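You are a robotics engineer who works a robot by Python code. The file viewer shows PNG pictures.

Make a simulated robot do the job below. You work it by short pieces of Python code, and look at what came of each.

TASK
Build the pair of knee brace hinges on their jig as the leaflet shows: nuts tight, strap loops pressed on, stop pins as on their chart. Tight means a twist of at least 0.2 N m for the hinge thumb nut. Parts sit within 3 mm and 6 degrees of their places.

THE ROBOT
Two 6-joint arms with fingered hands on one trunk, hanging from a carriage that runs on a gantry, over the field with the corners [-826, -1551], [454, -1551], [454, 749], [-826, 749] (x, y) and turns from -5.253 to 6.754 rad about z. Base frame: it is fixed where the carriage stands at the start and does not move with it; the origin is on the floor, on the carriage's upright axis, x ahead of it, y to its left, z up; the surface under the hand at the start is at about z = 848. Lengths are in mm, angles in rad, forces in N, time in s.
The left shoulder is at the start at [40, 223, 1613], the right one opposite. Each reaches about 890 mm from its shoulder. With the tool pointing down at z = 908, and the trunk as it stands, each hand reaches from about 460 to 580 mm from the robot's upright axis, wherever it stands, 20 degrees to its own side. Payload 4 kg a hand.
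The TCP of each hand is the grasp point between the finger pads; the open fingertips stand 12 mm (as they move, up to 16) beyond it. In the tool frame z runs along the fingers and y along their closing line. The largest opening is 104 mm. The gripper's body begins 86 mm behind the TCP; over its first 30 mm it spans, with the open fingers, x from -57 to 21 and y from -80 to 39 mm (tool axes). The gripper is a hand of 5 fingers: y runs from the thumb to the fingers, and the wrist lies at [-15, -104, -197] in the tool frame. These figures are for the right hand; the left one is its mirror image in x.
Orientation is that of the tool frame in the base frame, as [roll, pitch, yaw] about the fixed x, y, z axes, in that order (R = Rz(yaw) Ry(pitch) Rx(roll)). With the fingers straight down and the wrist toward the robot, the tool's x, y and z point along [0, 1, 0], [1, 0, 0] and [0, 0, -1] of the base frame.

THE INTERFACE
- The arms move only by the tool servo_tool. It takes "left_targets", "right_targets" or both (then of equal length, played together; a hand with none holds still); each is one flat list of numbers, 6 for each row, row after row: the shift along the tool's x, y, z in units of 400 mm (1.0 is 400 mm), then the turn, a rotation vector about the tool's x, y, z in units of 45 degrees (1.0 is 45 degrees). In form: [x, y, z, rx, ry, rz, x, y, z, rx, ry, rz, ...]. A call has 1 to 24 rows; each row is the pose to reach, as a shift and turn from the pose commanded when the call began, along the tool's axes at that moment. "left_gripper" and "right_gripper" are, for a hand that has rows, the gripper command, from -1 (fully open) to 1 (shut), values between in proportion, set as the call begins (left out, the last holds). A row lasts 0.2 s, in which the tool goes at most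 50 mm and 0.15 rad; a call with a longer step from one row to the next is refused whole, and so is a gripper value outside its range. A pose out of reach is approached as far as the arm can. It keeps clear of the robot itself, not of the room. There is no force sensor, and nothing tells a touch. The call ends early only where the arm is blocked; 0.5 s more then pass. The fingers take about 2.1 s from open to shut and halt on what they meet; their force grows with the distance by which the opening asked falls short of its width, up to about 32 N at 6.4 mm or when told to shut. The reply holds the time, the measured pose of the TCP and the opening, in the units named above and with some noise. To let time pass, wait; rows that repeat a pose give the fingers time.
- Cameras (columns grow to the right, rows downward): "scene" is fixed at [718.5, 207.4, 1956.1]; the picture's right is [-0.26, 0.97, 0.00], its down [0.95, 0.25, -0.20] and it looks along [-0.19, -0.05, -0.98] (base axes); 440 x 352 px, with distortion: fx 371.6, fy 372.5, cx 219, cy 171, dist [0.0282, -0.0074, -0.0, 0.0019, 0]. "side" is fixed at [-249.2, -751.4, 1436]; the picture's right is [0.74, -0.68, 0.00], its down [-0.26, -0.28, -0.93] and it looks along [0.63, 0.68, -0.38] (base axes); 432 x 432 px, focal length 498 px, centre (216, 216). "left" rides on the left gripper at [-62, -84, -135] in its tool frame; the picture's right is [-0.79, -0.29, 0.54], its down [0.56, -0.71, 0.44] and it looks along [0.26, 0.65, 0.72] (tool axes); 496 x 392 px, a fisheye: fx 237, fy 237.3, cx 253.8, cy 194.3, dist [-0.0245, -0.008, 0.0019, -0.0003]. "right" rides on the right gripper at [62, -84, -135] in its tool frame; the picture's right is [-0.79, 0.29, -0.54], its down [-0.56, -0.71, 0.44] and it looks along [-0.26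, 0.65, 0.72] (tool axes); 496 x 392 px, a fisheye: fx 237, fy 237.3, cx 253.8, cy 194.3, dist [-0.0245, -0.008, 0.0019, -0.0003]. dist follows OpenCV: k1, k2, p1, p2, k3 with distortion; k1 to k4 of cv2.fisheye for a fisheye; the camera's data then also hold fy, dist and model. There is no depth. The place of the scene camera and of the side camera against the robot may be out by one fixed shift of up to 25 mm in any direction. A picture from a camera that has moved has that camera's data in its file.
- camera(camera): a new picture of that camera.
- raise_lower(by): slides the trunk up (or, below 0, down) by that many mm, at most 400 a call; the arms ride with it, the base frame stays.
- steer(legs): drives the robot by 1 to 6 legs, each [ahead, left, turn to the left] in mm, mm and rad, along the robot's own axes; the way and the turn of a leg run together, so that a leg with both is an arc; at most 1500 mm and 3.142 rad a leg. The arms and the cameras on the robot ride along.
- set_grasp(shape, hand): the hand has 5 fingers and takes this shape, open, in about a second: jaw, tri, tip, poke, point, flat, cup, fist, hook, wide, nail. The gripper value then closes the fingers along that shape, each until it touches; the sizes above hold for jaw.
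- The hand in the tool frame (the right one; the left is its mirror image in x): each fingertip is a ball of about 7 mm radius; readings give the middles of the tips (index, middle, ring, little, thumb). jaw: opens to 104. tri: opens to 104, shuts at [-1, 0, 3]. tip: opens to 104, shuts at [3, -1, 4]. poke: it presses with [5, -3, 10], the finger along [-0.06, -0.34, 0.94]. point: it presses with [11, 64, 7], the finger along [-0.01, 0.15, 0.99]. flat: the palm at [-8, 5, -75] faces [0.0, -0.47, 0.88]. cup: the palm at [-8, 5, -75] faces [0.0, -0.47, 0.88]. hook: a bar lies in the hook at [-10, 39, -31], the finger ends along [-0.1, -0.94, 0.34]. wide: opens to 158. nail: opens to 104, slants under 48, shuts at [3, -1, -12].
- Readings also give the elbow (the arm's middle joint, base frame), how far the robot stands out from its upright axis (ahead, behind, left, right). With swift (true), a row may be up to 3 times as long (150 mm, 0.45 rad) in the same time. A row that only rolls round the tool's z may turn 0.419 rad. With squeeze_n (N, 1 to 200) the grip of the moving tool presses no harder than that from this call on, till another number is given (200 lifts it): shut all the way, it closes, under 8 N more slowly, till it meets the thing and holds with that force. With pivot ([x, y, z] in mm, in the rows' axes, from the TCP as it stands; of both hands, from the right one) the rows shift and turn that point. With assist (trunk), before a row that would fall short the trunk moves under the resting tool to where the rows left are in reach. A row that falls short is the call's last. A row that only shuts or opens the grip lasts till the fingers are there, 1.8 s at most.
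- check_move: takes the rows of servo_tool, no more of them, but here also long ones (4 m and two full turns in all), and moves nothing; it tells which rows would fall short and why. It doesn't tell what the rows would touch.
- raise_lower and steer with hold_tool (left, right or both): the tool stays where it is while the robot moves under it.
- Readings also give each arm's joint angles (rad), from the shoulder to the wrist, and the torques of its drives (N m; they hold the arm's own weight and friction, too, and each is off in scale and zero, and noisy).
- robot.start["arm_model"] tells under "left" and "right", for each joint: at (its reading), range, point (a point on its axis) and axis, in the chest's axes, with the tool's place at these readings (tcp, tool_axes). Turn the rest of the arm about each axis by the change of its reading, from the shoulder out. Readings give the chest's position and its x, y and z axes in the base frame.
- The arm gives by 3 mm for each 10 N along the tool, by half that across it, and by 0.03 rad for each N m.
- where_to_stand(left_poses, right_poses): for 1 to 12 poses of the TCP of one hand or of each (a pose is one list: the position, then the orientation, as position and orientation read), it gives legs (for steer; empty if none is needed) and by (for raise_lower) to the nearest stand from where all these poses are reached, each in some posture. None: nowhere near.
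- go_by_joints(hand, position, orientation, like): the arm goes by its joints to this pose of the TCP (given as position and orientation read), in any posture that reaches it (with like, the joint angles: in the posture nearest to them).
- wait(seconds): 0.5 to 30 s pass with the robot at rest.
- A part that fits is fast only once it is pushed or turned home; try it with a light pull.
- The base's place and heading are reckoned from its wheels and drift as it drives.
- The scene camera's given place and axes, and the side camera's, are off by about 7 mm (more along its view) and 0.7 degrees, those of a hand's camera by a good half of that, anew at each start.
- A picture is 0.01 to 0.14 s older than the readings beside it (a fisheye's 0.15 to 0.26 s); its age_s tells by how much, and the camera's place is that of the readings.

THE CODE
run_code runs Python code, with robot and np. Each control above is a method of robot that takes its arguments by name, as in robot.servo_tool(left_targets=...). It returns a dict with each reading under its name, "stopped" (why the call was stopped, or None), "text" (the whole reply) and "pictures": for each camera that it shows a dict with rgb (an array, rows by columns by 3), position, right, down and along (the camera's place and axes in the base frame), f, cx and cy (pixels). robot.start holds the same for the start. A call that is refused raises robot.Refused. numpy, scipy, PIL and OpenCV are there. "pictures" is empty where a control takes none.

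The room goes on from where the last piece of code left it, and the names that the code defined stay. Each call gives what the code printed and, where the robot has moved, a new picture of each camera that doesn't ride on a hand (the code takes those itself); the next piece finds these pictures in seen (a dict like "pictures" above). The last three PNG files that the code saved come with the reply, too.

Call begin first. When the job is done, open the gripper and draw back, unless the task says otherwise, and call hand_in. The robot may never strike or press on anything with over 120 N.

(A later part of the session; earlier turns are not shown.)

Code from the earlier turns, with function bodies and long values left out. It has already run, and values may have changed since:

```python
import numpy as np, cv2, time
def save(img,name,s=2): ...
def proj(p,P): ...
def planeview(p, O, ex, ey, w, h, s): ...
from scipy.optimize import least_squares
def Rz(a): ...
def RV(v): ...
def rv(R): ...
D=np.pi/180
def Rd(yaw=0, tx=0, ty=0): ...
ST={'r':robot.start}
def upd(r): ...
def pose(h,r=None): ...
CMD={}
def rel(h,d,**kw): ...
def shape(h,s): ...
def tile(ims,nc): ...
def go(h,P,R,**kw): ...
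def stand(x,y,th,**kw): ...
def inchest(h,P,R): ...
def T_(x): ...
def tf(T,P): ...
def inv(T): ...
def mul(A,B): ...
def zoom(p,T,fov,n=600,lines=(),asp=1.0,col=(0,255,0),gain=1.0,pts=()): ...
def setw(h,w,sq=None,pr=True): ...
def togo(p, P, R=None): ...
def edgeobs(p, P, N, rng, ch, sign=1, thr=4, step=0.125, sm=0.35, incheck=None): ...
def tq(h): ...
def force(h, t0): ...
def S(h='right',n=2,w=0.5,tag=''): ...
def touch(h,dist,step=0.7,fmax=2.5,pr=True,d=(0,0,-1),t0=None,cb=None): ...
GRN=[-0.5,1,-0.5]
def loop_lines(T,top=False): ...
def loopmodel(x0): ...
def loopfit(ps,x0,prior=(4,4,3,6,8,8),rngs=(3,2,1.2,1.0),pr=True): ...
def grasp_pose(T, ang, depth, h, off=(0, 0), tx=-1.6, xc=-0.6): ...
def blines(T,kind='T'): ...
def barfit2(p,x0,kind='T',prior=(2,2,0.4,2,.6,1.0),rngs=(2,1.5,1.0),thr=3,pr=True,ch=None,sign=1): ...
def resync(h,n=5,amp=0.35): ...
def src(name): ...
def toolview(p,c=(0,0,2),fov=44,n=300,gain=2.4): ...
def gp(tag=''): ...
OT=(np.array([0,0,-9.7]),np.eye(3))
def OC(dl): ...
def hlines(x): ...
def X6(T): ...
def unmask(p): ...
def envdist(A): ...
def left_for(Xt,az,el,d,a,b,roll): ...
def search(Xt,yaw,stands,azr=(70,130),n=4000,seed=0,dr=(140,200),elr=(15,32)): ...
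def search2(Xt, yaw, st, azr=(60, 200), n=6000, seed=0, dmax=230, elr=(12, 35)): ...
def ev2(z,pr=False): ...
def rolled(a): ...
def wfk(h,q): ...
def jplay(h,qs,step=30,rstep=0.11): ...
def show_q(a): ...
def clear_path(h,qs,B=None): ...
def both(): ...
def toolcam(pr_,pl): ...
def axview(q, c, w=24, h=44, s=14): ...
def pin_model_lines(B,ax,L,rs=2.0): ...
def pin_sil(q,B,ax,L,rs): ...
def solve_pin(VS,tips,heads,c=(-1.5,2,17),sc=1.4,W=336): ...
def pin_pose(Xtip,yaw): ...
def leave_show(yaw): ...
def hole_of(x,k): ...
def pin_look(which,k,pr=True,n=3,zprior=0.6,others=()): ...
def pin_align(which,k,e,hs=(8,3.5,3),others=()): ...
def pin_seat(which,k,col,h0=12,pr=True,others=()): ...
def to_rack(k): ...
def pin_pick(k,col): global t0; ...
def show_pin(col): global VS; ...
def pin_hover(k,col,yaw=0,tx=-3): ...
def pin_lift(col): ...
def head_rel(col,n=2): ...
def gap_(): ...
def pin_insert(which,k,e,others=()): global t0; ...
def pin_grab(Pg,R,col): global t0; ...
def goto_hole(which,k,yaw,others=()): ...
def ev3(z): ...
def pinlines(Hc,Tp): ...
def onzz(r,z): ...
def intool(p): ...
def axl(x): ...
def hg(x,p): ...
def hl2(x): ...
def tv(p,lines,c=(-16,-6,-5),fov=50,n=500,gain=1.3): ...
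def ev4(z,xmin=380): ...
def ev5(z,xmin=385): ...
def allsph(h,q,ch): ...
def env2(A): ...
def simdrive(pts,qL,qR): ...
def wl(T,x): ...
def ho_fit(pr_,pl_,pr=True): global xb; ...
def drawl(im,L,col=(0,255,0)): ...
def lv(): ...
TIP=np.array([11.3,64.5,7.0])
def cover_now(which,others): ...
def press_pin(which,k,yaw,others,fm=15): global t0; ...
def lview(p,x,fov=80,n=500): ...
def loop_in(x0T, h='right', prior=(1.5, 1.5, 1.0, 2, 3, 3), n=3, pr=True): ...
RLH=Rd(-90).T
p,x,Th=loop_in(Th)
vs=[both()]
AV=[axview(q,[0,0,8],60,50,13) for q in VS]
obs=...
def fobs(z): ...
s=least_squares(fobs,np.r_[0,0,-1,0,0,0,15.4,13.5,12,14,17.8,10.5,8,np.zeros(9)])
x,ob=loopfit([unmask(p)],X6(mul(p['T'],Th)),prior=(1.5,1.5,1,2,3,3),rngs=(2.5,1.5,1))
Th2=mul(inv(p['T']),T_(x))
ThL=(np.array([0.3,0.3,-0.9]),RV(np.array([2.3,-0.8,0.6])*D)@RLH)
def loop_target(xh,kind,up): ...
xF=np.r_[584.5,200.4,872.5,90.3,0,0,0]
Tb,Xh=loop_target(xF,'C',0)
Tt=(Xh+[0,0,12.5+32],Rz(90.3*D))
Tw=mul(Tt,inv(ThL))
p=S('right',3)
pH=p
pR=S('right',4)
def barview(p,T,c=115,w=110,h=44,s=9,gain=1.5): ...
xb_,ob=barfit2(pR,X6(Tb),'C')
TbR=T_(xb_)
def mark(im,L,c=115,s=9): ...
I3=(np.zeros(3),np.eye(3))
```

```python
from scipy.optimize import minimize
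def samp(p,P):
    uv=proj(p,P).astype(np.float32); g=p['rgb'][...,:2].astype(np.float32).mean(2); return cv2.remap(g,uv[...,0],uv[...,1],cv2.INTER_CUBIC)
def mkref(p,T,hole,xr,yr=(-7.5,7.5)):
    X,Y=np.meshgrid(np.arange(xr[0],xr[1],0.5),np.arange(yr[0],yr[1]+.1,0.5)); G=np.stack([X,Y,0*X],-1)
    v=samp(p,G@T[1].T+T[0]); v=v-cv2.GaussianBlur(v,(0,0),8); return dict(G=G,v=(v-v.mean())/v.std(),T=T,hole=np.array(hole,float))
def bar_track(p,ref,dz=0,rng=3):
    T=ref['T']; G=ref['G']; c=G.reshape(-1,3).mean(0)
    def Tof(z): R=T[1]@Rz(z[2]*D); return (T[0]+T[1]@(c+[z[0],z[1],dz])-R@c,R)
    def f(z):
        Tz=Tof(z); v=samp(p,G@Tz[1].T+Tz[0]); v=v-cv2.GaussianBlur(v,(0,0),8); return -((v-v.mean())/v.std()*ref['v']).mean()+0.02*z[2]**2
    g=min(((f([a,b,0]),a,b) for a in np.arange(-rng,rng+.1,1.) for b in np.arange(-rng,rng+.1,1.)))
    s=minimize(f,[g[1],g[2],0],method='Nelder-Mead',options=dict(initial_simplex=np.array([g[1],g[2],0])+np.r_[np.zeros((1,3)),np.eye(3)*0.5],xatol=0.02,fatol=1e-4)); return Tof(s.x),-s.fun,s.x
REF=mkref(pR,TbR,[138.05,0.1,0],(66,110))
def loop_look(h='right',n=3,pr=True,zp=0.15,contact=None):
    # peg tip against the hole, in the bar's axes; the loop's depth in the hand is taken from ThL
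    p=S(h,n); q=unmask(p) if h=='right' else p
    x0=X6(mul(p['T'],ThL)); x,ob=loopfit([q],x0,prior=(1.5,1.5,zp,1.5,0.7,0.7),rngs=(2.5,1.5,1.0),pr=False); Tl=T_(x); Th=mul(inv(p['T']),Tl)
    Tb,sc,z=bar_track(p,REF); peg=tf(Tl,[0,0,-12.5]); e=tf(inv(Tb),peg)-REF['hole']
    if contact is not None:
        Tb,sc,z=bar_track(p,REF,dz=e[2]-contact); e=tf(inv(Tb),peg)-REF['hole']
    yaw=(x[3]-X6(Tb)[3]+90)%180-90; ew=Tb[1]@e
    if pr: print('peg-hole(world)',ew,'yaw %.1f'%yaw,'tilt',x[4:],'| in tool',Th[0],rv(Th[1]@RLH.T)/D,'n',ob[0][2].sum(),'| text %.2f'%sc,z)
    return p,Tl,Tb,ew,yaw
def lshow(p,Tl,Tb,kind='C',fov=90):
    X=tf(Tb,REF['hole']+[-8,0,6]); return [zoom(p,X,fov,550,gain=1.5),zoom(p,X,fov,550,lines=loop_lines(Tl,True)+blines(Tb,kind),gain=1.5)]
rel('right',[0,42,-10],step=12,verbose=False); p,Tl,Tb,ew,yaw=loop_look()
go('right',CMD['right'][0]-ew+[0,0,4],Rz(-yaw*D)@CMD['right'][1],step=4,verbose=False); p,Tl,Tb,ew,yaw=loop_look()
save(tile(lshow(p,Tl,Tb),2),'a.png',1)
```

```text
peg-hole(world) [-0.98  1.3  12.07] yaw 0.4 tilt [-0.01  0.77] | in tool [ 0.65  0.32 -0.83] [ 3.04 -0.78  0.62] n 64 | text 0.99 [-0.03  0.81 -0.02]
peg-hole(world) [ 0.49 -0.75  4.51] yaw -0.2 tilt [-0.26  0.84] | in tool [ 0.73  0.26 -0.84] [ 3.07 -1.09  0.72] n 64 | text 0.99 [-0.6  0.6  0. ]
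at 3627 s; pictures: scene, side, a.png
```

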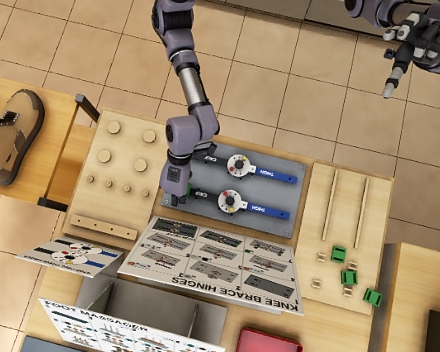

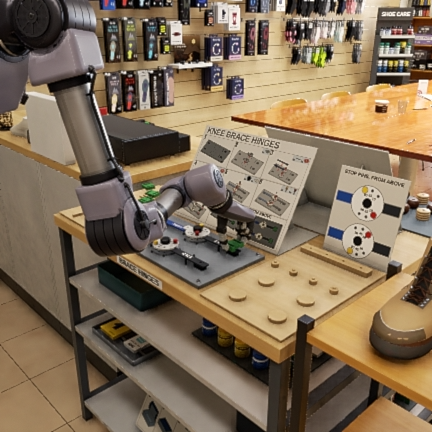

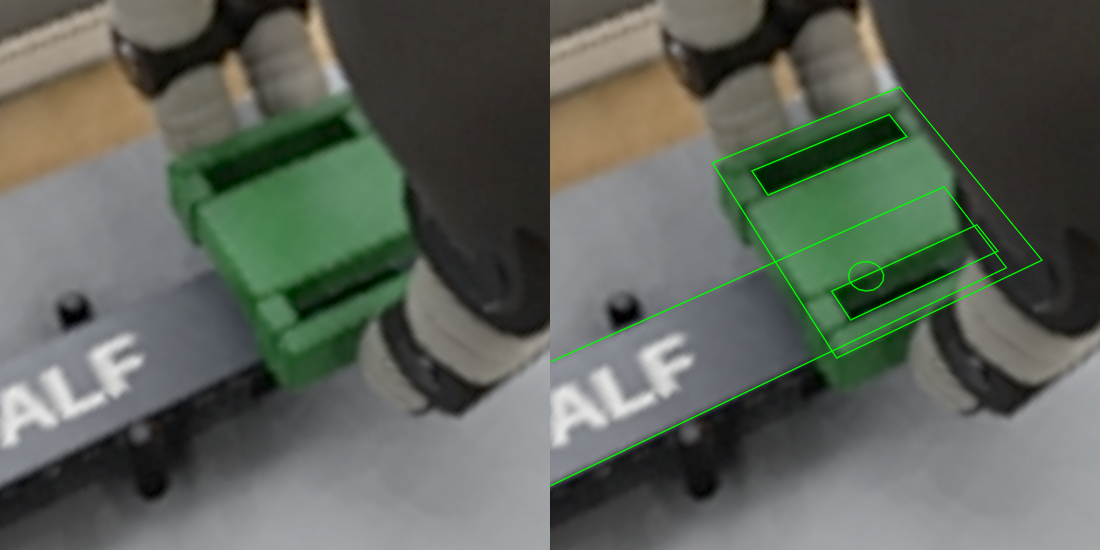

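```python
rel('right',[-0.7*ew[0],-0.7*ew[1],-2],verbose=False); p,Tl,Tb,ew,yaw=loop_look(); rel('right',[-0.5*ew[0],-0.5*ew[1],0],verbose=False); t0=tq('right')
hit=touch('right',ew[2]+5,0.5,3.0); gp(); p,Tl,Tb,ew,yaw=loop_look()
save(tile(lshow(p,Tl,Tb),2),'a.png',1)
```

```text
peg-hole(world) [0.35 0.29 2.6 ] yaw -0.4 tilt [0.01 0.65] | in tool [ 0.62  0.23 -0.85] [ 2.92 -0.78  0.96] n 64 | text 0.98 [-0.31 -0.03  0.  ]
touch 883.5:-0.5 883.0:-0.5 882.5:-0.8 882.0:-1.6 881.5:-0.3 881.0:0.2 880.5:-0.1 880.0:-0.4 879.5:-0.1 879.0:-0.8 878.5:-0.2 878.0:-1.3 877.5:-1.6 877.0:1.5 876.5:2.3 F [-0.33 -0.33  2.26] read [585.7  59.3 876.3] 
 gap 52.5 w 38.3 [7.3, 25.6, 4.8, -10.5, 26.1, 3.4, 0.2, -26.6, 3.0] F [ 0.1 -0.5  1.7]
peg-hole(world) [ 0.6   0.08 -4.84] yaw -0.1 tilt [-0.4   0.18] | in tool [ 0.53  0.25 -0.86] [ 2.47 -1.15  0.64] n 63 | text 0.97 [-0.34 -0.16  0.02]
at 3635 s; pictures: scene, side, a.png
```

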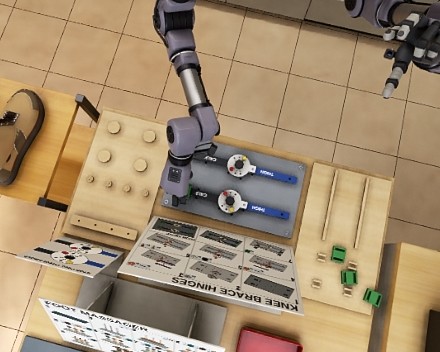

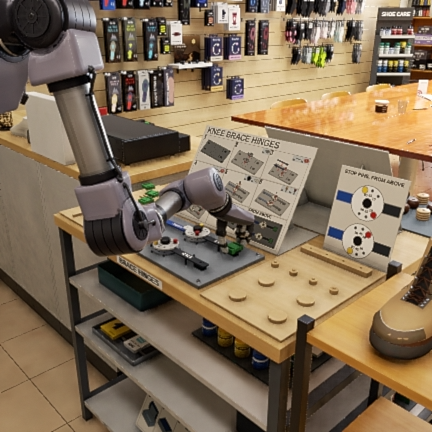

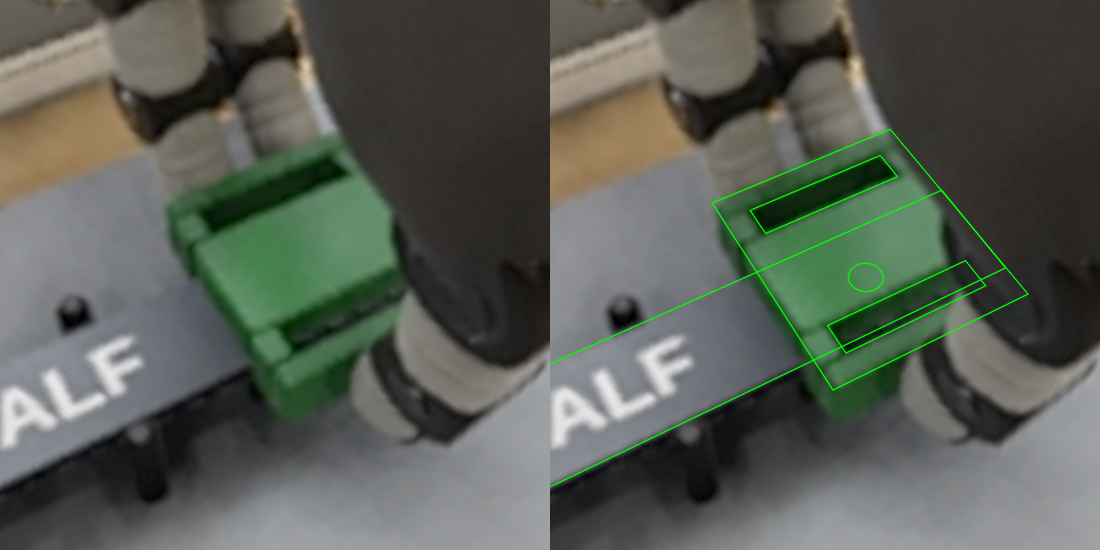

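```python
setw('right',58,sq=200,pr=False); rel('right',[0,0,14],step=4,verbose=False)
def loop_on(h='right',n=3,pr=True,x0=None):
    # the free loop against the bar, in one picture
    p=S(h,n); Tb,sc,z=bar_track(p,REF); x0=X6((tf(Tb,REF['hole']+[0,0,8.2]),Tb[1]@Rz(0))); x,ob=loopfit([p],x0,prior=(1.5,1.5,1.5,2,2,2),rngs=(2.5,1.5,1.0),pr=False); Tl=T_(x)
    Tr=mul(inv(Tb),Tl)
    if pr: print('loop on bar',Tr[0]-REF['hole'],'rot',rv(Tr[1])/D,'n',ob[0][2].sum(),'text %.2f'%sc,z)
    return p,Tl,Tb
p,Tl,Tb=loop_on(); ims=lshow(p,Tl,Tb)
def press_at(h,X,yaw,fm=22,dist=24,step=1.0):
    global t0
    sg=1 if h=='right' else -1; R=Rd(yaw); tip=TIP*[sg,1,1]
    go(h,X+[0,0,22]-R@tip,R,step=20,verbose=False); resync(h); go(h,X+[0,0,4]-R@tip,R,step=6,verbose=False); t0=tq(h)
    hit=touch(h,dist,step,fm,t0=t0); print(np.array(ST['r'][h+'_fingertips'])[0],'tip-X',tf(pose(h),tip)-X)
    p=S(h,1); rel(h,[0,0,40],step=5,verbose=False); return p
rel('right',[0,0,22],step=8,verbose=False); shape('right','point'); Xl=Tl[0].copy(); print(Xl)
pp=press_at('right',Xl,0); ims+=[zoom(pp,Xl,110,550,gain=1.4)]
save(tile(ims,3),'a.png',0.9)
```

```text
loop on bar [0.03 0.93 7.24] rot [-0.36 -0.2  -0.01] n 82 text 0.99 [ 0.36 -0.01  0.03]
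right point 0.2 [[12.2, 65.2, -1.6], [-9.6, -8.0, -52.1], [-26.2, -10.7, -59.1], [-40.7, -12.0, -61.3], [19.3, 33.3, -27.2]]
[586.15  60.64 876.67]
resync [ 0.15 -0.84 -0.97] [-0.06  0.09 -0.33]
touch 886.7:1.0 885.7:1.3 884.7:2.4 883.7:1.0 882.7:1.6 881.7:2.6 880.7:3.0 879.7:6.2 878.7:9.1 877.7:8.9 876.7:11.3 875.7:11.6 874.7:13.8 873.7:14.9 872.7:16.8 871.7:17.7 870.7:20.4 869.7:21.4 868.7:22.8 F [-2.38 -1.1  22.84] read [522.7  51.2 879.2] HIT
[11.4 62.3 -0.3] tip-X [ 1.25  2.37 -0.86]
at 3658 s; pictures: scene, side, a.png
```

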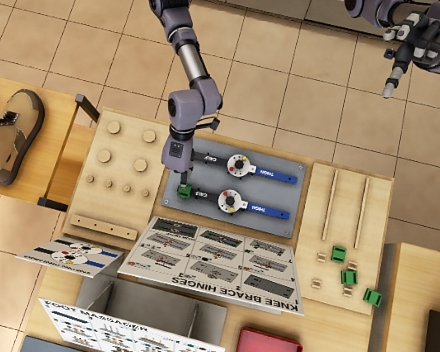

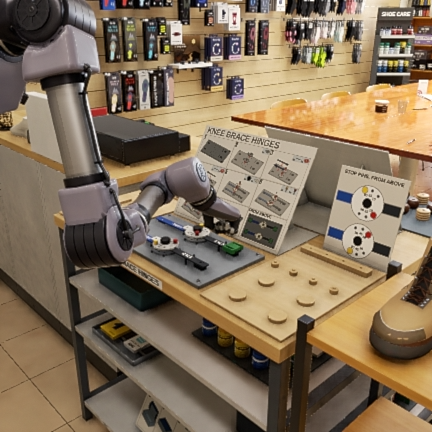

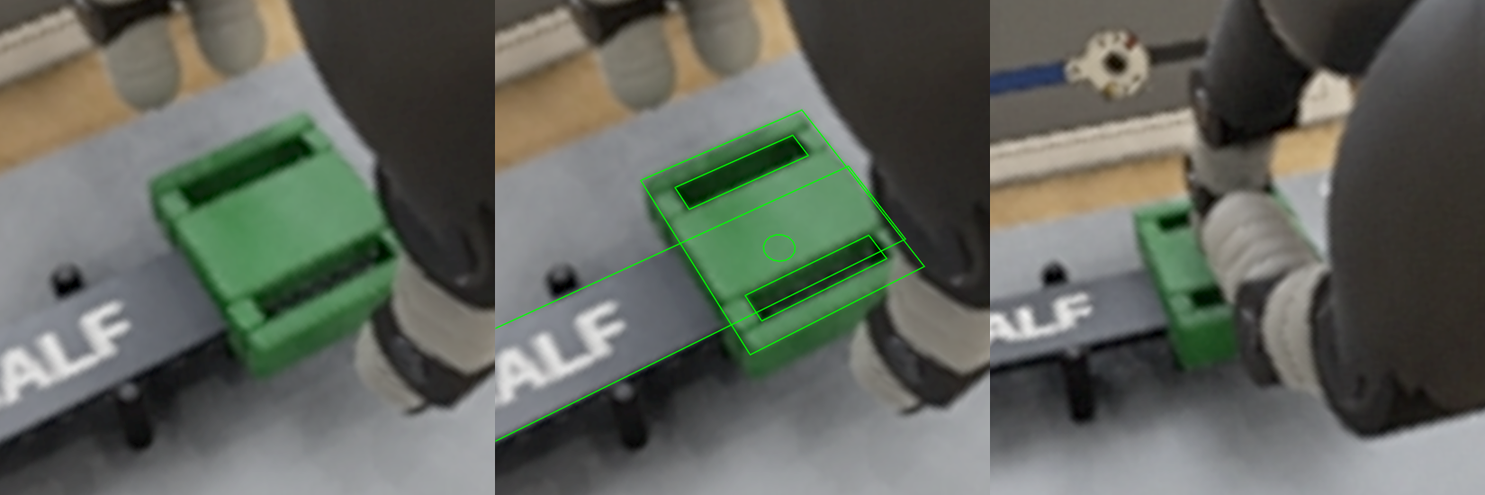

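```python
def pull_test(h,Tl,kind='C',lift=4.0):
    global t0
    shape(h,'tri'); setw(h,60,sq=200,pr=False); Pg,Rg=grasp_pose((Tl[0],Rz(90*D)),-90,4,h)
    go(h,Pg+[0,0,25],Rg,step=20,verbose=False); resync(h); go(h,Pg+[0,0,12],Rg,step=6,verbose=False); p,Tl,Tb=loop_on(h)
    Pg,Rg=grasp_pose((Tl[0],Rz(90*D)),-90,4.3,h,xc=-0.3); go(h,*togo(p,Pg,Rg),step=4,verbose=False)
    for w in (46,37): setw(h,w,sq=6,pr=False)
    out=[]; t0=tq(h)
    for d in (0,lift/2,lift/2):
        if d: rel(h,[0,0,d],step=1,verbose=False)
        p=S(h,3); q=unmask(p) if h=='right' else p; Tb,sc,z=bar_track(p,REF)
        x,ob=loopfit([q],X6(mul(p['T'],ThL)),prior=(1.5,1.5,0.15,1.5,0.7,0.7),rngs=(2.5,1.5,1.0),pr=False); Ti=inv(p['T'])
        u=proj(p,tf(Tb,REF['G'].reshape(-1,3).mean(0))); print('hand z %.1f'%p['T'][0][2],'loop px',proj(p,x[:3]),'text px',u,'%.2f'%sc,'F',force(h,t0)); out.append(p)
    rel(h,[0,0,-lift],step=1,verbose=False); setw(h,58,sq=200,pr=False); rel(h,[0,0,14],step=4,verbose=False)
    p,Tl,Tb=loop_on(h); sg=1 if h=='right' else -1
    save(tile([toolview(q,(22*sg,0,8),90,500,1.6) for q in (out[0],out[-1])]+lshow(p,Tl,Tb,kind)[1:],3),'a.png',0.9); return p,Tl,Tb
p,Tl,Tb=pull_test('right',Tl)
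```

```text
right tri 93.8 [[11.2, 58.1, 3.4], [-10.3, 55.1, 3.4], [-26.6, -8.3, -56.1], [-42.1, -9.8, -61.8], [1.1, -55.1, 2.4]]
resync [ 0.51  1.15 -0.27] [ 0.34 -0.38  0.24]
loop on bar [0.12 1.48 6.23] rot [-0.17 -0.39  0.56] n 89 text 0.99 [ 0.04 -0.84  0.12]
hand z 876.3 loop px [249.05 241.98] text px [182.57 208.1 ] 0.97 F [ 0.7   0.08 -1.03]
hand z 877.3 loop px [248.5  242.04] text px [182.39 208.47] 0.97 F [-1.09 -0.18 -0.22]
hand z 878.7 loop px [248.74 242.14] text px [182.27 208.69] 0.96 F [ 0.86 -0.75 -3.01]
loop on bar [-0.21  1.22  6.83] rot [-0.8  -0.51  0.71] n 79 text 0.99 [-1.01 -0.39  0.18]
at 3678 s; pictures: scene, side, a.png
```

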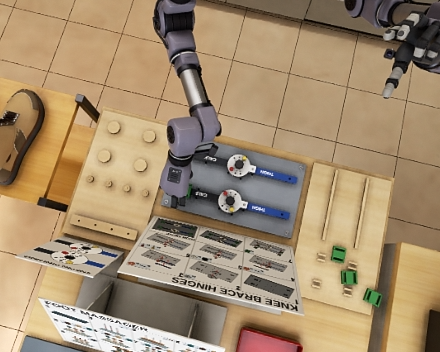

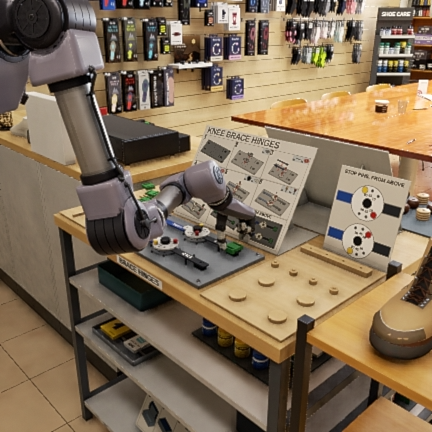

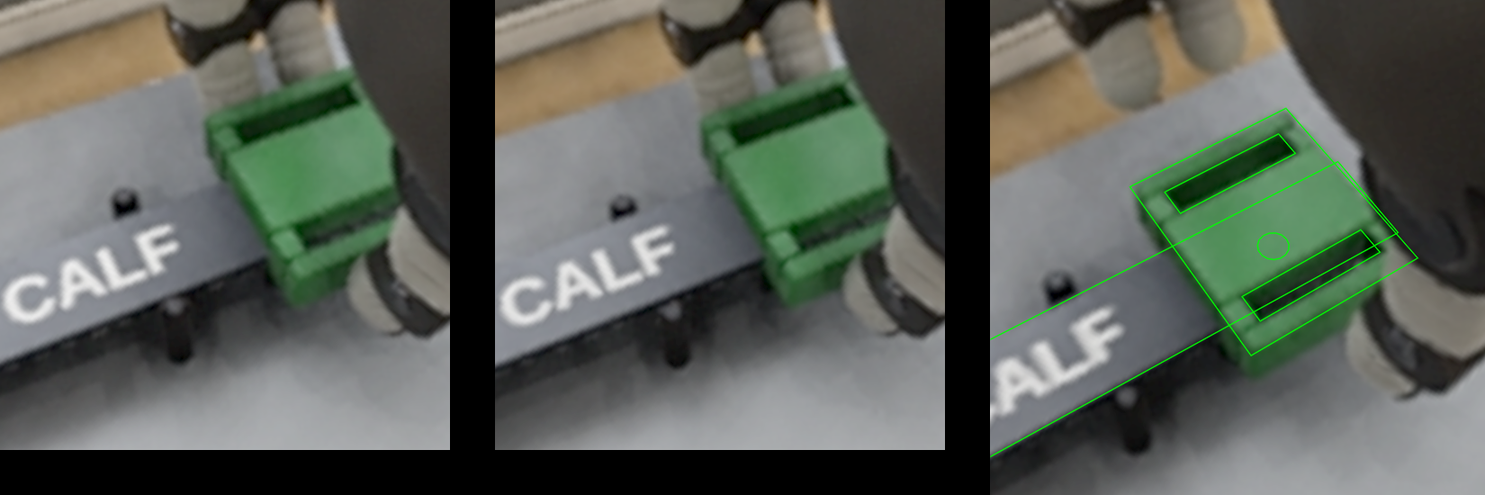

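```python
p,Tl,Tb=pull_test('right',Tl,lift=7.5)
```

```text
right tri 99.5 [[11.1, 56.7, 4.2], [-10.6, 56.7, 4.0], [-25.3, -6.9, -55.3], [-42.0, -10.4, -61.4], [0.3, -57.0, 2.2]]
resync [-0.44 -1.09  0.04] [-0.29  0.08  0.24]
loop on bar [0.12 1.18 6.83] rot [-0.   -0.46  0.69] n 81 text 0.99 [-0.21  0.38  0.13]
hand z 876.0 loop px [249.07 241.8 ] text px [182.3  208.88] 0.96 F [ 0.23 -0.32 -0.5 ]
hand z 878.7 loop px [249.18 241.9 ] text px [181.86 209.32] 0.96 F [-0.12 -0.09 -1.69]
hand z 882.1 loop px [249.1 241.9] text px [181.58 209.7 ] 0.93 F [ 1.1  -0.13 -2.12]
loop on bar [0.16 1.53 6.02] rot [-0.07 -0.38  0.45] n 80 text 0.98 [-1.53 -0.21  0.17]
at 3701 s; pictures: scene, side, a.png
```

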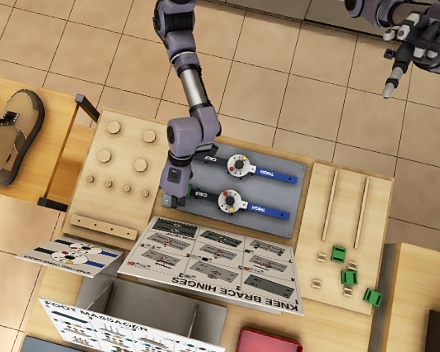

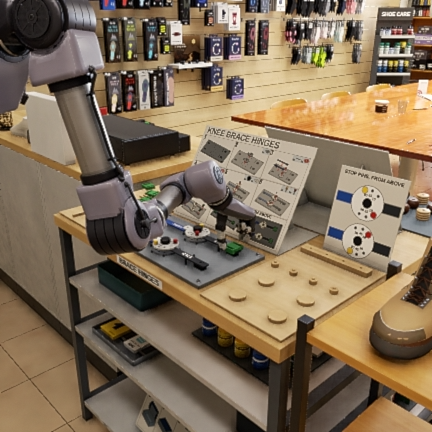

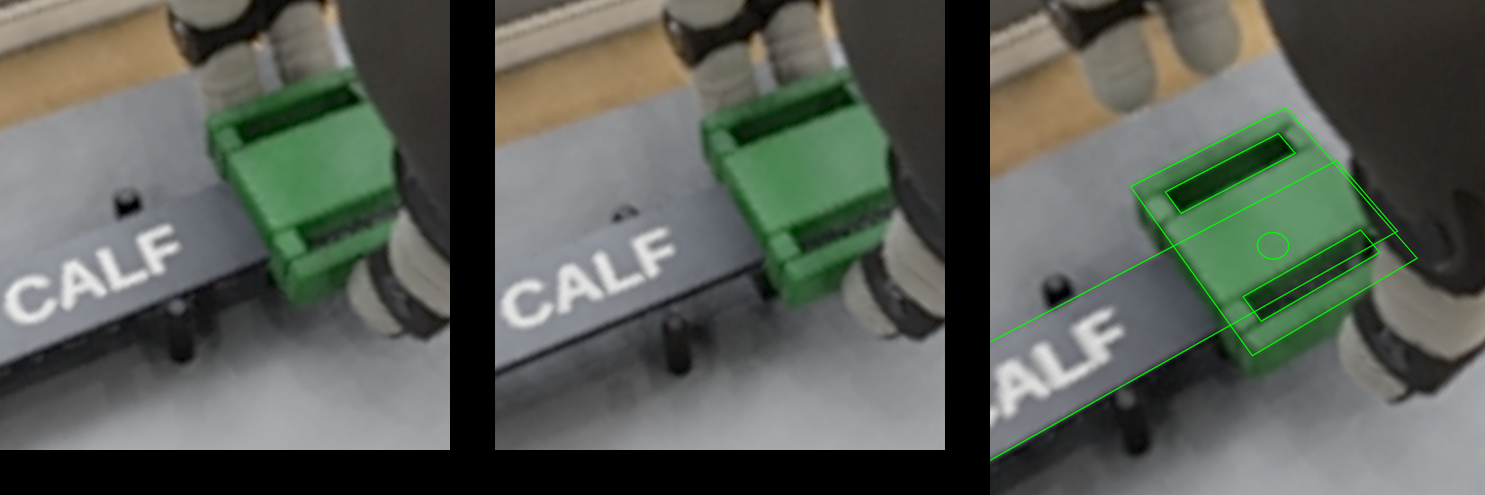

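```python
go('right',[585,62,960],Rd(0),step=15,verbose=False); go('right',*inchest('right',[450,-400,-440],Rd(-30)),verbose=False); print(pose('right')[0])
stand(-5,660,30*D); stand(65,660,30*D)
setw('right',70,sq=200,pr=False); go('right',[655,539,905],Rd(0),step=20,verbose=False); resync('right'); pB1=S('right',3)
x,ob=loopfit([pB1],[655.4,538.4,859.5,-88,0,0]); xB=x
save(tile([zoom(pB1,x[:3],170,600,gain=1.3),zoom(pB1,x[:3],90,600,lines=loop_lines(T_(x)),gain=1.3)],2),'a.png',1)
```

```text
[583.8  66.3 982.1]
drive None [-0.5, 656.4, 0.534] [-0.4, 654.3, 1421.6]
drive None [64.2, 658.0, 0.526] [65.4, 660.6, 1420.8]
resync [-0.1   1.17 -0.13] [ 0.19  0.03 -0.27]
edge [659.21 534.71 846.79 -86.39   8.3  -12.04] n 91 med 0.22 inl 0.82 sd [0.28 0.27 0.61 0.51 1.86 0.67]
at 3712 s; pictures: scene, side, a.png
```

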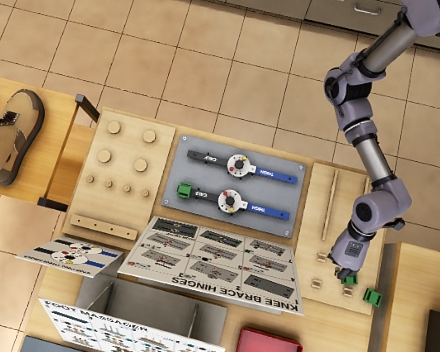

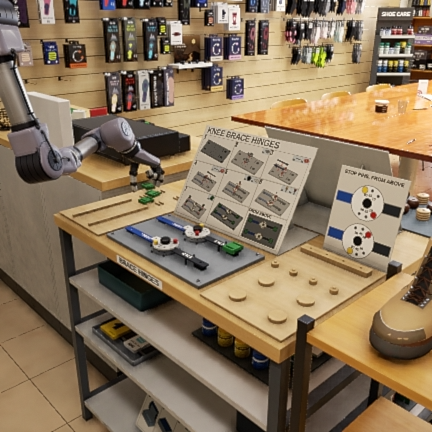

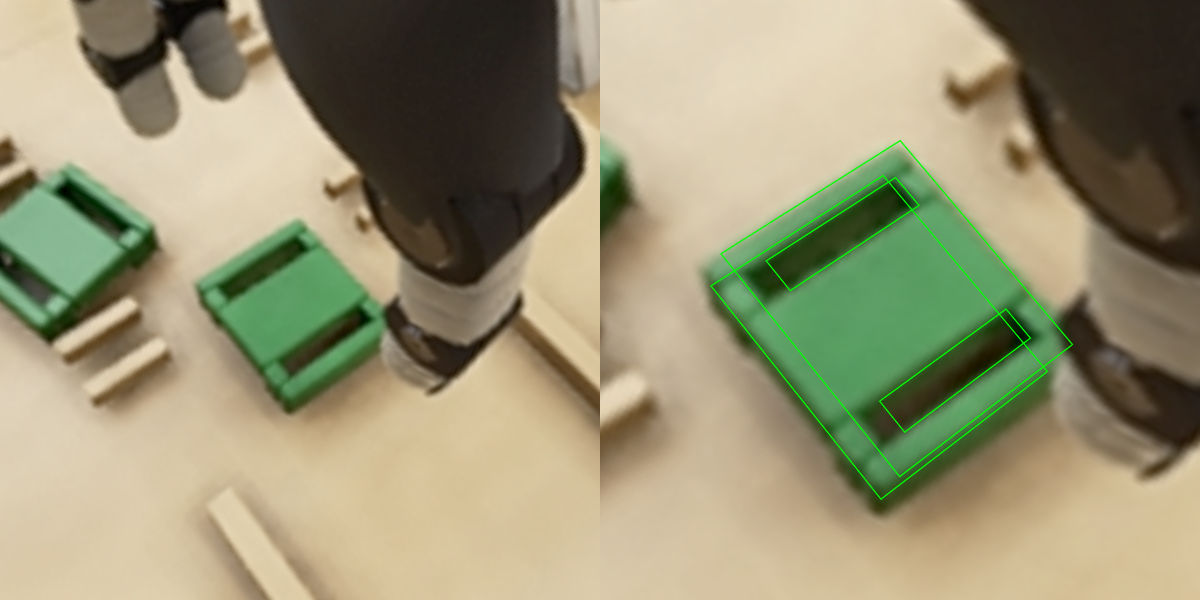

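```python
def lscore(p,x):
    P,N,Tn,vis=loopmodel(np.array(x))(np.array(x),p); u,ok=edgeobs(p,P,N,1.2,GRN,1,3); ok&=vis
    tg=proj(p,P+0.3*Tn)-proj(p,P-0.3*Tn); tg/=np.linalg.norm(tg,axis=1,keepdims=True)+1e-9; r=np.abs(((proj(p,P)-u)*np.c_[tg[:,1],-tg[:,0]]).sum(1))
    return np.where(ok,np.minimum(r,0.8),0.8)[vis].mean(),int(ok.sum())
def loop_find(p,x0,rng=4,prior=(4,4,1.0,5,1.5,1.5)):
    out=[]
    for dx in (-rng,0,rng):
        for dy in (-rng,0,rng):
            x,ob=loopfit([p],np.array(x0,float)+[dx,dy,0,0,0,0],prior=prior,rngs=(2.5,1.5,1.0),pr=False); out.append((lscore(p,x),x))
    out.sort(key=lambda t:t[0][0]); print('loop',out[0][1],out[0][0]); return out[0][1]
xB=loop_find(pB1,[655.4,538.4,859.5,-88,0,0])
Pg,Rg=grasp_pose((xB[:3],Rz(xB[3]*D)),90,4,'right'); print(Pg,Rg[:,1]); setw('right',60,pr=False); go('right',*togo(pB1,Pg+[0,0,16],Rg),step=10,verbose=False); pB2=S('right',3)
xB2=loop_find(pB2,xB,rng=1.5); x,ob=loopfit([pB1,pB2],xB2,prior=(2,2,2,3,3,3))
save(tile([zoom(pB1,xB[:3],90,550,lines=loop_lines(T_(xB),True),gain=1.3),zoom(pB2,xB2[:3],110,550,lines=loop_lines(T_(xB2),True),gain=1.3)],2),'a.png',1)
```

```text
loop [653.96 540.92 859.18 -89.55  -0.18  -0.87] (np.float64(0.33790189535732246), 88)
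[653.86 541.51 858.58] [1.   0.01 0.03]
loop [655.34 540.59 858.27 -89.98  -0.53  -1.13] (np.float64(0.403884040179581), 78)
edge [653.67 541.6  860.83 -89.76   0.11   0.39] n 163 med 0.38 inl 0.64 sd [0.22 0.18 0.43 0.31 0.63 0.43]
at 3715 s; pictures: scene, side, a.png
```

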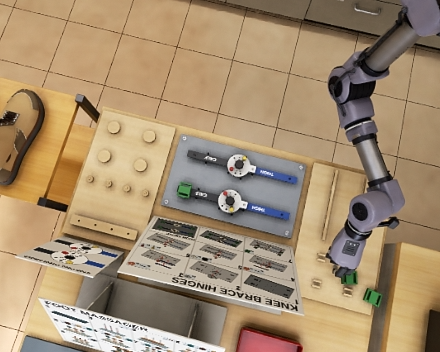

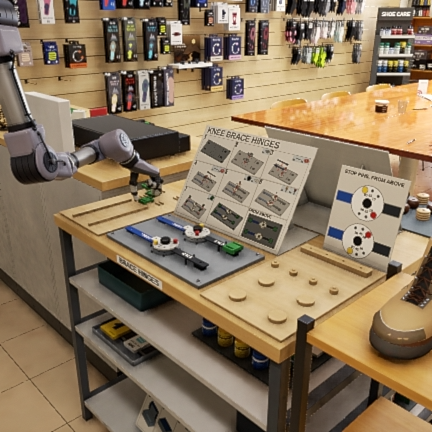

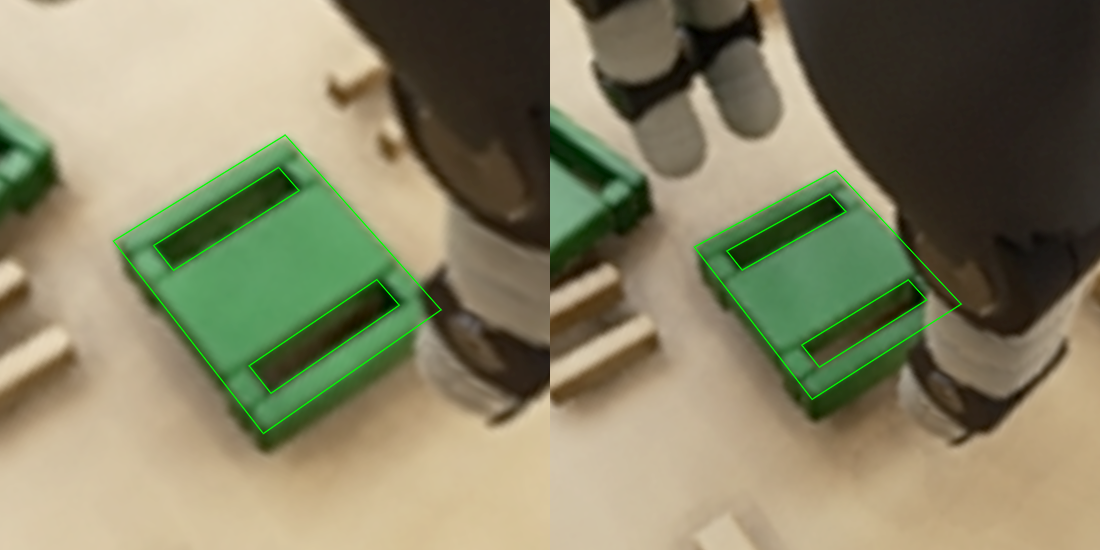

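```python
xC=loop_find(pB1,[708,581.5,861.5,12.7,0,0],rng=3); cC=tf(T_(xC),[-17.8,-21,0]); print('C corner',cC,'B',xB[:3])
setw('right',51,pr=True)
xb0=np.r_[(xB2[:2]*0.5+x[:2]*0.5),859.3,-89.8,0,0]
Pg,Rg=grasp_pose(T_(xb0),90,3.2,'right',xc=0.8); Pg=Pg+[-1,0,0]; print(Pg,'index',tf((Pg,Rg),np.array(ST['r']['right_fingertips'])[0]))
go('right',*togo(pB2,Pg+[0,0,9],Rg),step=5,verbose=False); p=S('right',3); x,ob=loopfit([p],xb0,prior=(2,2,0.3,2,1,1)); print(tf(inv(p['T']),x[:3]))
save(tile([zoom(pB1,xC[:3],90,550,lines=loop_lines(T_(xC),True),gain=1.3),zoom(p,x[:3]+[15,8,0],110,550,lines=loop_lines(T_(x),True)+loop_lines(T_(xC),True),gain=1.3)],2),'a.png',1)
```

```text
loop [709.57 581.3  859.37  12.77  -1.69  -1.68] (np.float64(0.3543983943676942), 91)
C corner [696.85 556.89 859.71] B [653.96 540.92 859.18]
right w 51.4 idx [ 8.6 33.   4.3] mid [-10.1  32.6   4.1] thumb [ -0.1 -33.8   3.1]
[653.41 540.3  859.5 ] index [686.49 549.01 856.12]
edge [654.53 540.54 859.09 -90.14  -0.7   -0.19] n 81 med 0.29 inl 0.75 sd [0.16 0.16 0.26 0.36 0.56 0.41]
[ 1.46  1.25 10.18]
at 3718 s; pictures: scene, side, a.png
```

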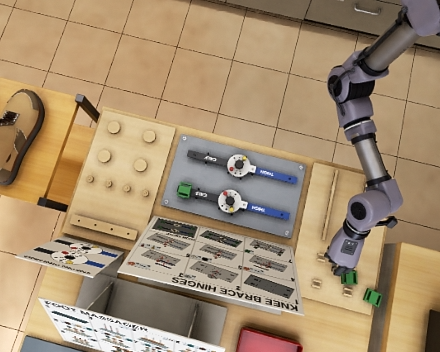

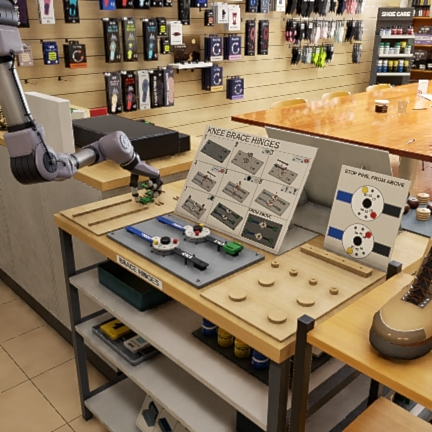

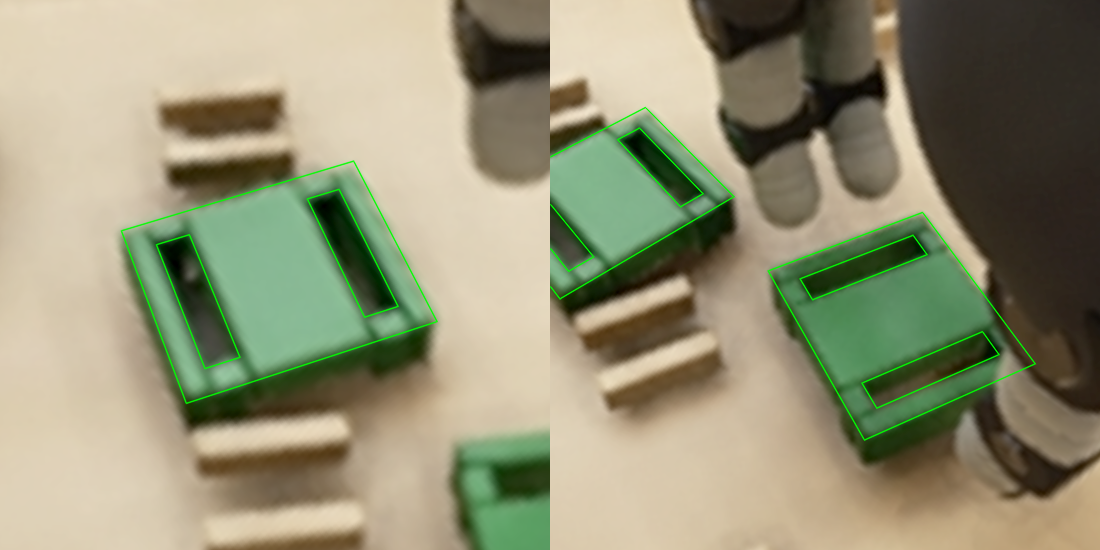

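```python
rel('right',[0.6,0.5,-4],step=2,verbose=False); hit=touch('right',8.4,0.6,2.2); t0=tq('right')
p=S('right',3); x,ob=loopfit([unmask(p)],x,prior=(2,2,0.3,2,1,1)); Th=mul(inv(p['T']),T_(x)); print(Th[0])
if hit: rel('right',[0,0,0.5],verbose=False)
for w in (45,36): setw('right',w,sq=8,pr=False); gp()
def loop_in(x0T,h='right',prior=(1.5,1.5,0.6,2,2,2),n=3,pr=True):
    p=S(h,n); x,ob=loopfit([unmask(p)],X6(mul(p['T'],x0T)),prior=prior,rngs=(2.5,1.5,1.0),pr=False); Th=mul(inv(p['T']),T_(x))
    if pr: print('loop in tool',Th[0],'rot',rv(Th[1]@RLH.T)/D,'n',ob[0][2].sum(),'world',x)
    return p,x,Th
Th0=(np.array([Th[0][0],0.3,Th[0][2]]),RV(np.array([2.,0,0])*D)@RLH); p,x,Th=loop_in(Th0); ims=lview(p,x)
rel('right',[0,0,25],step=4,verbose=False); gp(); p,x,Th=loop_in(Th); ims+=lview(p,x)
save(tile(ims,2),'a.png',1)
```

```text
touch 863.9:0.3 863.3:-1.2 862.7:0.2 862.1:1.0 861.5:-0.9 860.9:0.0 860.3:-0.0 859.7:3.3 859.1:1.1 858.5:3.1 F [-0.45 -0.04  3.08] read [652.7 540.1 861.4] HIT
edge [653.82 539.53 859.12 -89.61  -0.69  -0.84] n 76 med 0.29 inl 0.67 sd [0.18 0.16 0.27 0.36 0.62 0.42]
[0.05 1.38 1.91]
 gap 61.5 w 45.6 [8.2, 30.2, 4.6, -9.9, 30.1, 3.3, -0.1, -31.3, 3.0] F [ 1.8 -0.5 -0.8]
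 gap 54.2 w 39.4 [7.7, 26.2, 4.5, -10.3, 26.0, 3.3, 0.1, -28.1, 3.6] F [-0.4 -0.1 -0.4]
loop in tool [-0.85  1.02  1.97] rot [ 0.75 -1.6   0.4 ] n 64 world [653.11 540.55 857.72  90.1   -1.79  -0.76]
 gap 53.3 w 39.4 [7.7, 26.2, 4.5, -10.3, 26.0, 3.3, 0.7, -27.2, 2.9] F [ 1.7  0.3 -4.7]
loop in tool [-0.87  1.37  2.21] rot [ 1.74 -3.61  1.01] n 64 world [652.89 539.17 882.06  89.47  -3.9    0.09]
at 3730 s; pictures: scene, side, a.png
```

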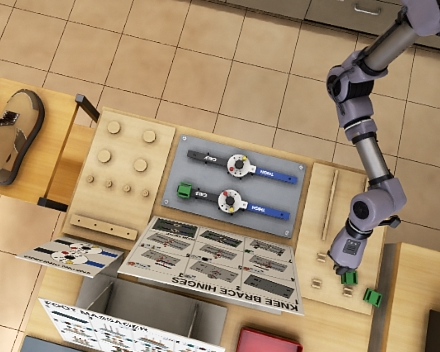

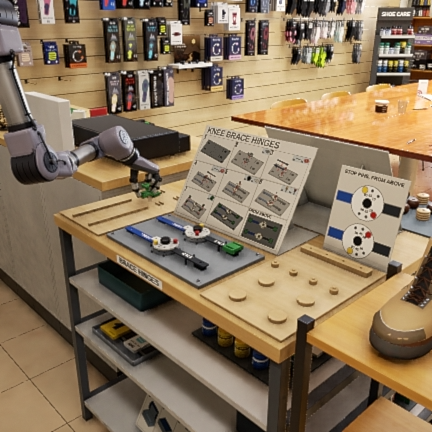

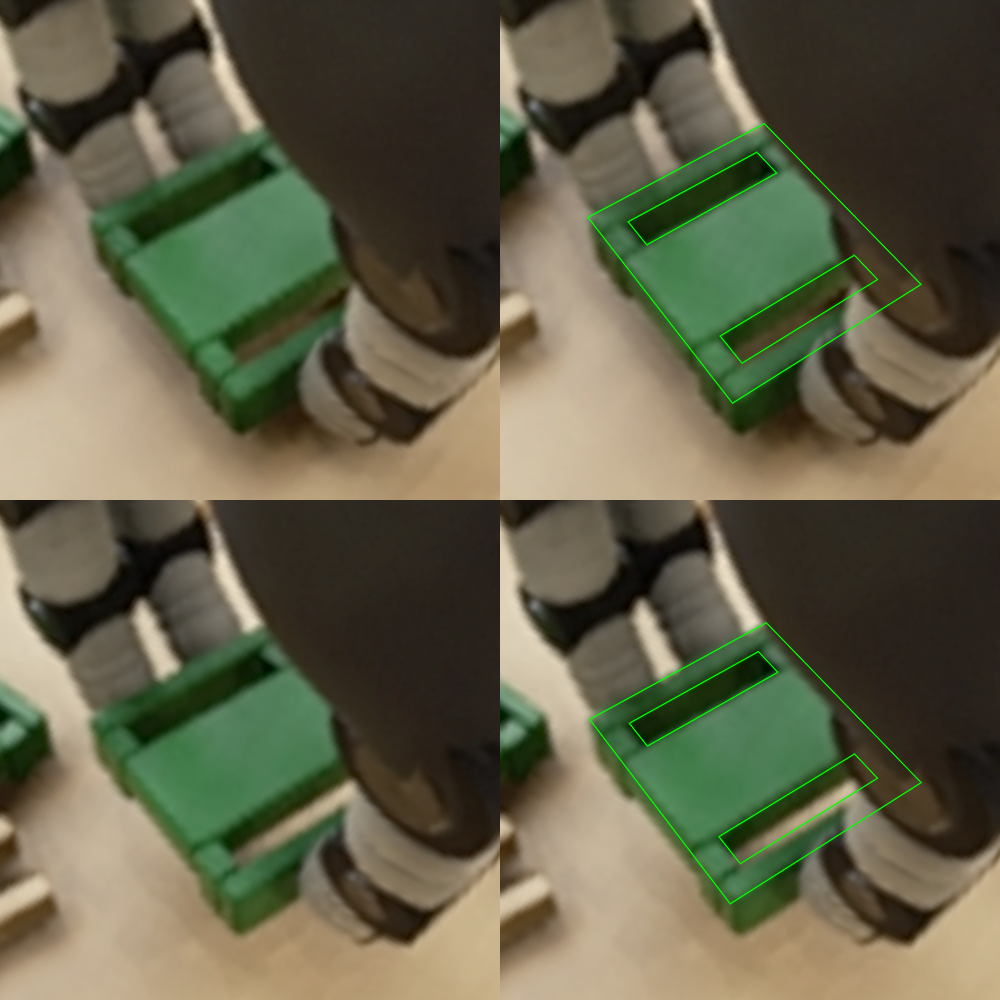

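```python
ThB=(np.array([-0.6,0.9,1.6]),RV(np.array([1.5,-1.5,0.6])*D)@RLH)
for k in range(3):
    p,x,Th=loop_in(ThB,prior=(1.5,1.5,0.15,1.5,1,1)); print(proj(p,x[:3])); upd(robot.wait(seconds=4))
gp()
```

```text
loop in tool [-0.81  1.19  1.62] rot [ 2.15 -2.18 -0.1 ] n 60 world [652.68 539.24 882.54  90.56  -2.49   0.48]
[248.19 242.17]
loop in tool [-0.82  1.11  1.64] rot [ 1.91 -0.63 -0.29] n 66 world [652.61 539.22 882.51  90.77  -0.94   0.25]
[248.16 242.28]
loop in tool [-0.46  1.1   1.61] rot [ 1.95 -1.38  0.86] n 63 world [652.59 539.58 882.54  89.61  -1.67   0.3 ]
[247.77 242.03]
 gap 54.2 w 39.5 [7.7, 26.2, 4.5, -10.2, 27.7, 3.8, 0.3, -27.3, 3.1] F [ 0.1  0.1 -3.1]
at 3744 s; pictures: scene, side
```

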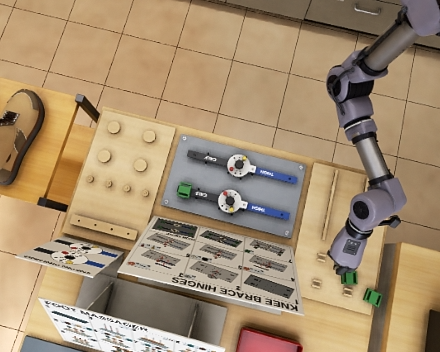

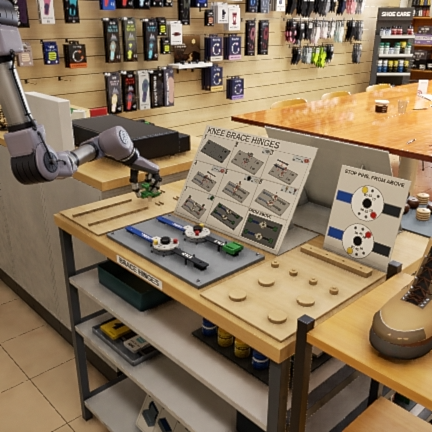

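```python
ThL=(np.array([-0.7,1.1,1.6]),RV(np.array([2.0,-1.3,0.3])*D)@RLH)
rel('right',[0,0,50],step=12,verbose=False); stand(-117,660,30*D); stand(-117,183,30*D)
xN=np.r_[472.6,200.2,872.5,89.9,0,0,0]; Tb,Xh=loop_target(xN,'C',0); print(Xh,pose('right')[0])
Tt=(Xh+[0,0,12.5+24],Rz(90*D)); Tw=mul(Tt,inv(ThL))
go('right',Tw[0]+[0,-42,0],Tw[1],step=12,verbose=False); resync('right'); pR=S('right',4); gp()
xb_,ob=barfit2(pR,X6(Tb),'C',prior=(3,3,0.4,2,.6,1.0),rngs=(4,2,1.5,1.0)); TbR=T_(xb_)
save(tile([barview(pR,TbR),mark(barview(pR,TbR),blines(I3,'C'))],1),'a.png',1)
```

```text
drive None [-119.0, 657.8, 0.53] [-114.6, 658.6, 1421.2]
drive None [-116.8, 186.7, 0.532] [-117.5, 184.4, 1420.5]
[472.36  62.2  868.3 ] [469.1  67.  934.9]
resync [ 0.08 -1.14 -0.12] [-0.17 -0.15 -0.03]
 gap 55.0 w 39.5 [8.0, 27.1, 4.7, -10.2, 27.7, 3.8, 0.2, -27.6, 2.9] F [-0.2  1.4 -3.1]
part [473.52 199.49 868.17 -89.56   0.21  -1.2 ] edges 71 inl 0.85 holes [] hres 0.00 sd [0.16 0.21 0.28 0.2  0.38 0.68]
at 3755 s; pictures: scene, side, a.png
```

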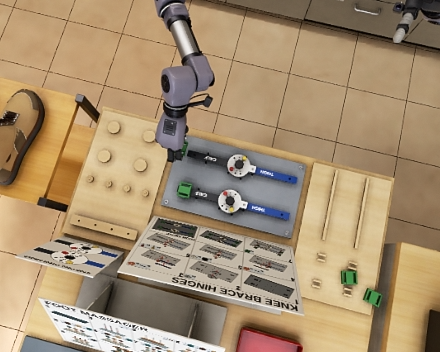

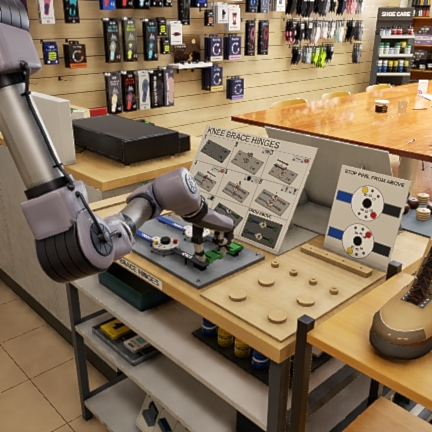

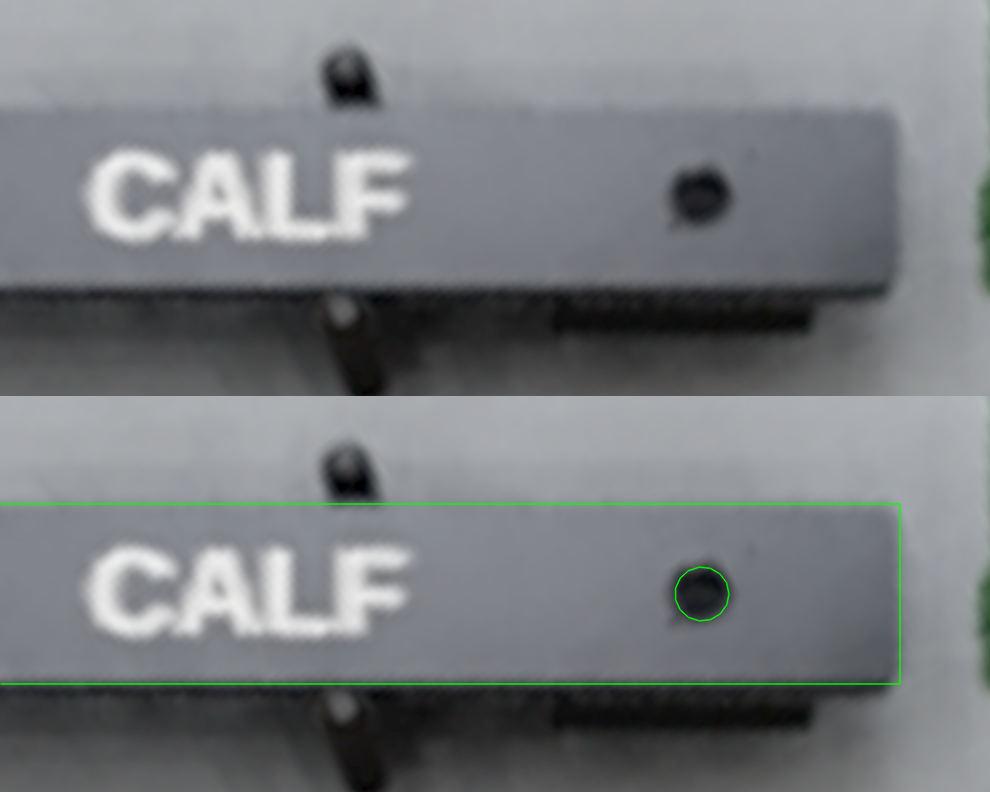

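```python
REF=mkref(pR,TbR,[137.85,0.15,0],(66,110))
def loop_set(h,kind):
    global t0
    p,Tl,Tb,ew,yaw=loop_look(h)
    go(h,CMD[h][0]-ew+[0,0,4],Rz(-yaw*D)@CMD[h][1],step=4,verbose=False); p,Tl,Tb,ew,yaw=loop_look(h)
    rel(h,[-0.7*ew[0],-0.7*ew[1],-2],verbose=False); p,Tl,Tb,ew,yaw=loop_look(h)
    for k in range(2):
        if np.hypot(*ew[:2])<0.7: break
        rel(h,[-0.6*ew[0],-0.6*ew[1],0],verbose=False); p,Tl,Tb,ew,yaw=loop_look(h)
    rel(h,[-0.5*ew[0],-0.5*ew[1],0],verbose=False); t0=tq(h)
    hit=touch(h,ew[2]+5.2,0.5,2.6); p,Tl,Tb,ew,yaw=loop_look(h)
    save(tile(lshow(p,Tl,Tb,kind),2),'a.png',1); return p,Tl,Tb,ew
rel('right',[1,42,-10],step=12,verbose=False); p,Tl,Tb,ew=loop_set('right','C'); gp()
```

```text
peg-hole(world) [-0.55  0.72 15.31] yaw -0.7 tilt [ 0.12 -0.77] | in tool [-0.33  1.48  1.57] [ 1.44 -1.05  0.46] n 64 | text 0.99 [ 1.07  0.35 -0.  ]
peg-hole(world) [-0.09 -0.9   3.11] yaw 0.3 tilt [ 0.08 -0.43] | in tool [-0.81  1.55  1.6 ] [ 1.8  -1.1   0.05] n 66 | text 0.99 [ 0.3  -0.36 -0.04]
peg-hole(world) [0.01 0.13 0.38] yaw 0.4 tilt [-0.13 -0.54] | in tool [-0.79  1.5   1.59] [ 1.67 -1.32 -0.09] n 65 | text 0.99 [ 0.99 -0.71 -0.01]
touch 882.4:0.7 881.9:0.7 881.4:1.5 880.9:0.2 880.4:-1.0 879.9:1.0 879.4:1.0 878.9:0.8 878.4:1.5 877.9:1.4 877.4:1.1 F [-0.13 -0.47  1.14] read [473.4  61.4 876.9] 
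peg-hole(world) [ 0.5   0.03 -5.01] yaw 0.6 tilt [-0.7  -0.86] | in tool [-0.77  1.48  1.58] [ 1.35 -1.86 -0.31] n 66 | text 0.97 [ 1.33 -0.15 -0.01]
 gap 54.6 w 39.8 [8.0, 27.1, 4.7, -10.2, 27.7, 3.8, 0.0, -27.2, 2.4] F [-1.  -0.7  2.9]
at 3765 s; pictures: scene, side, a.png
```

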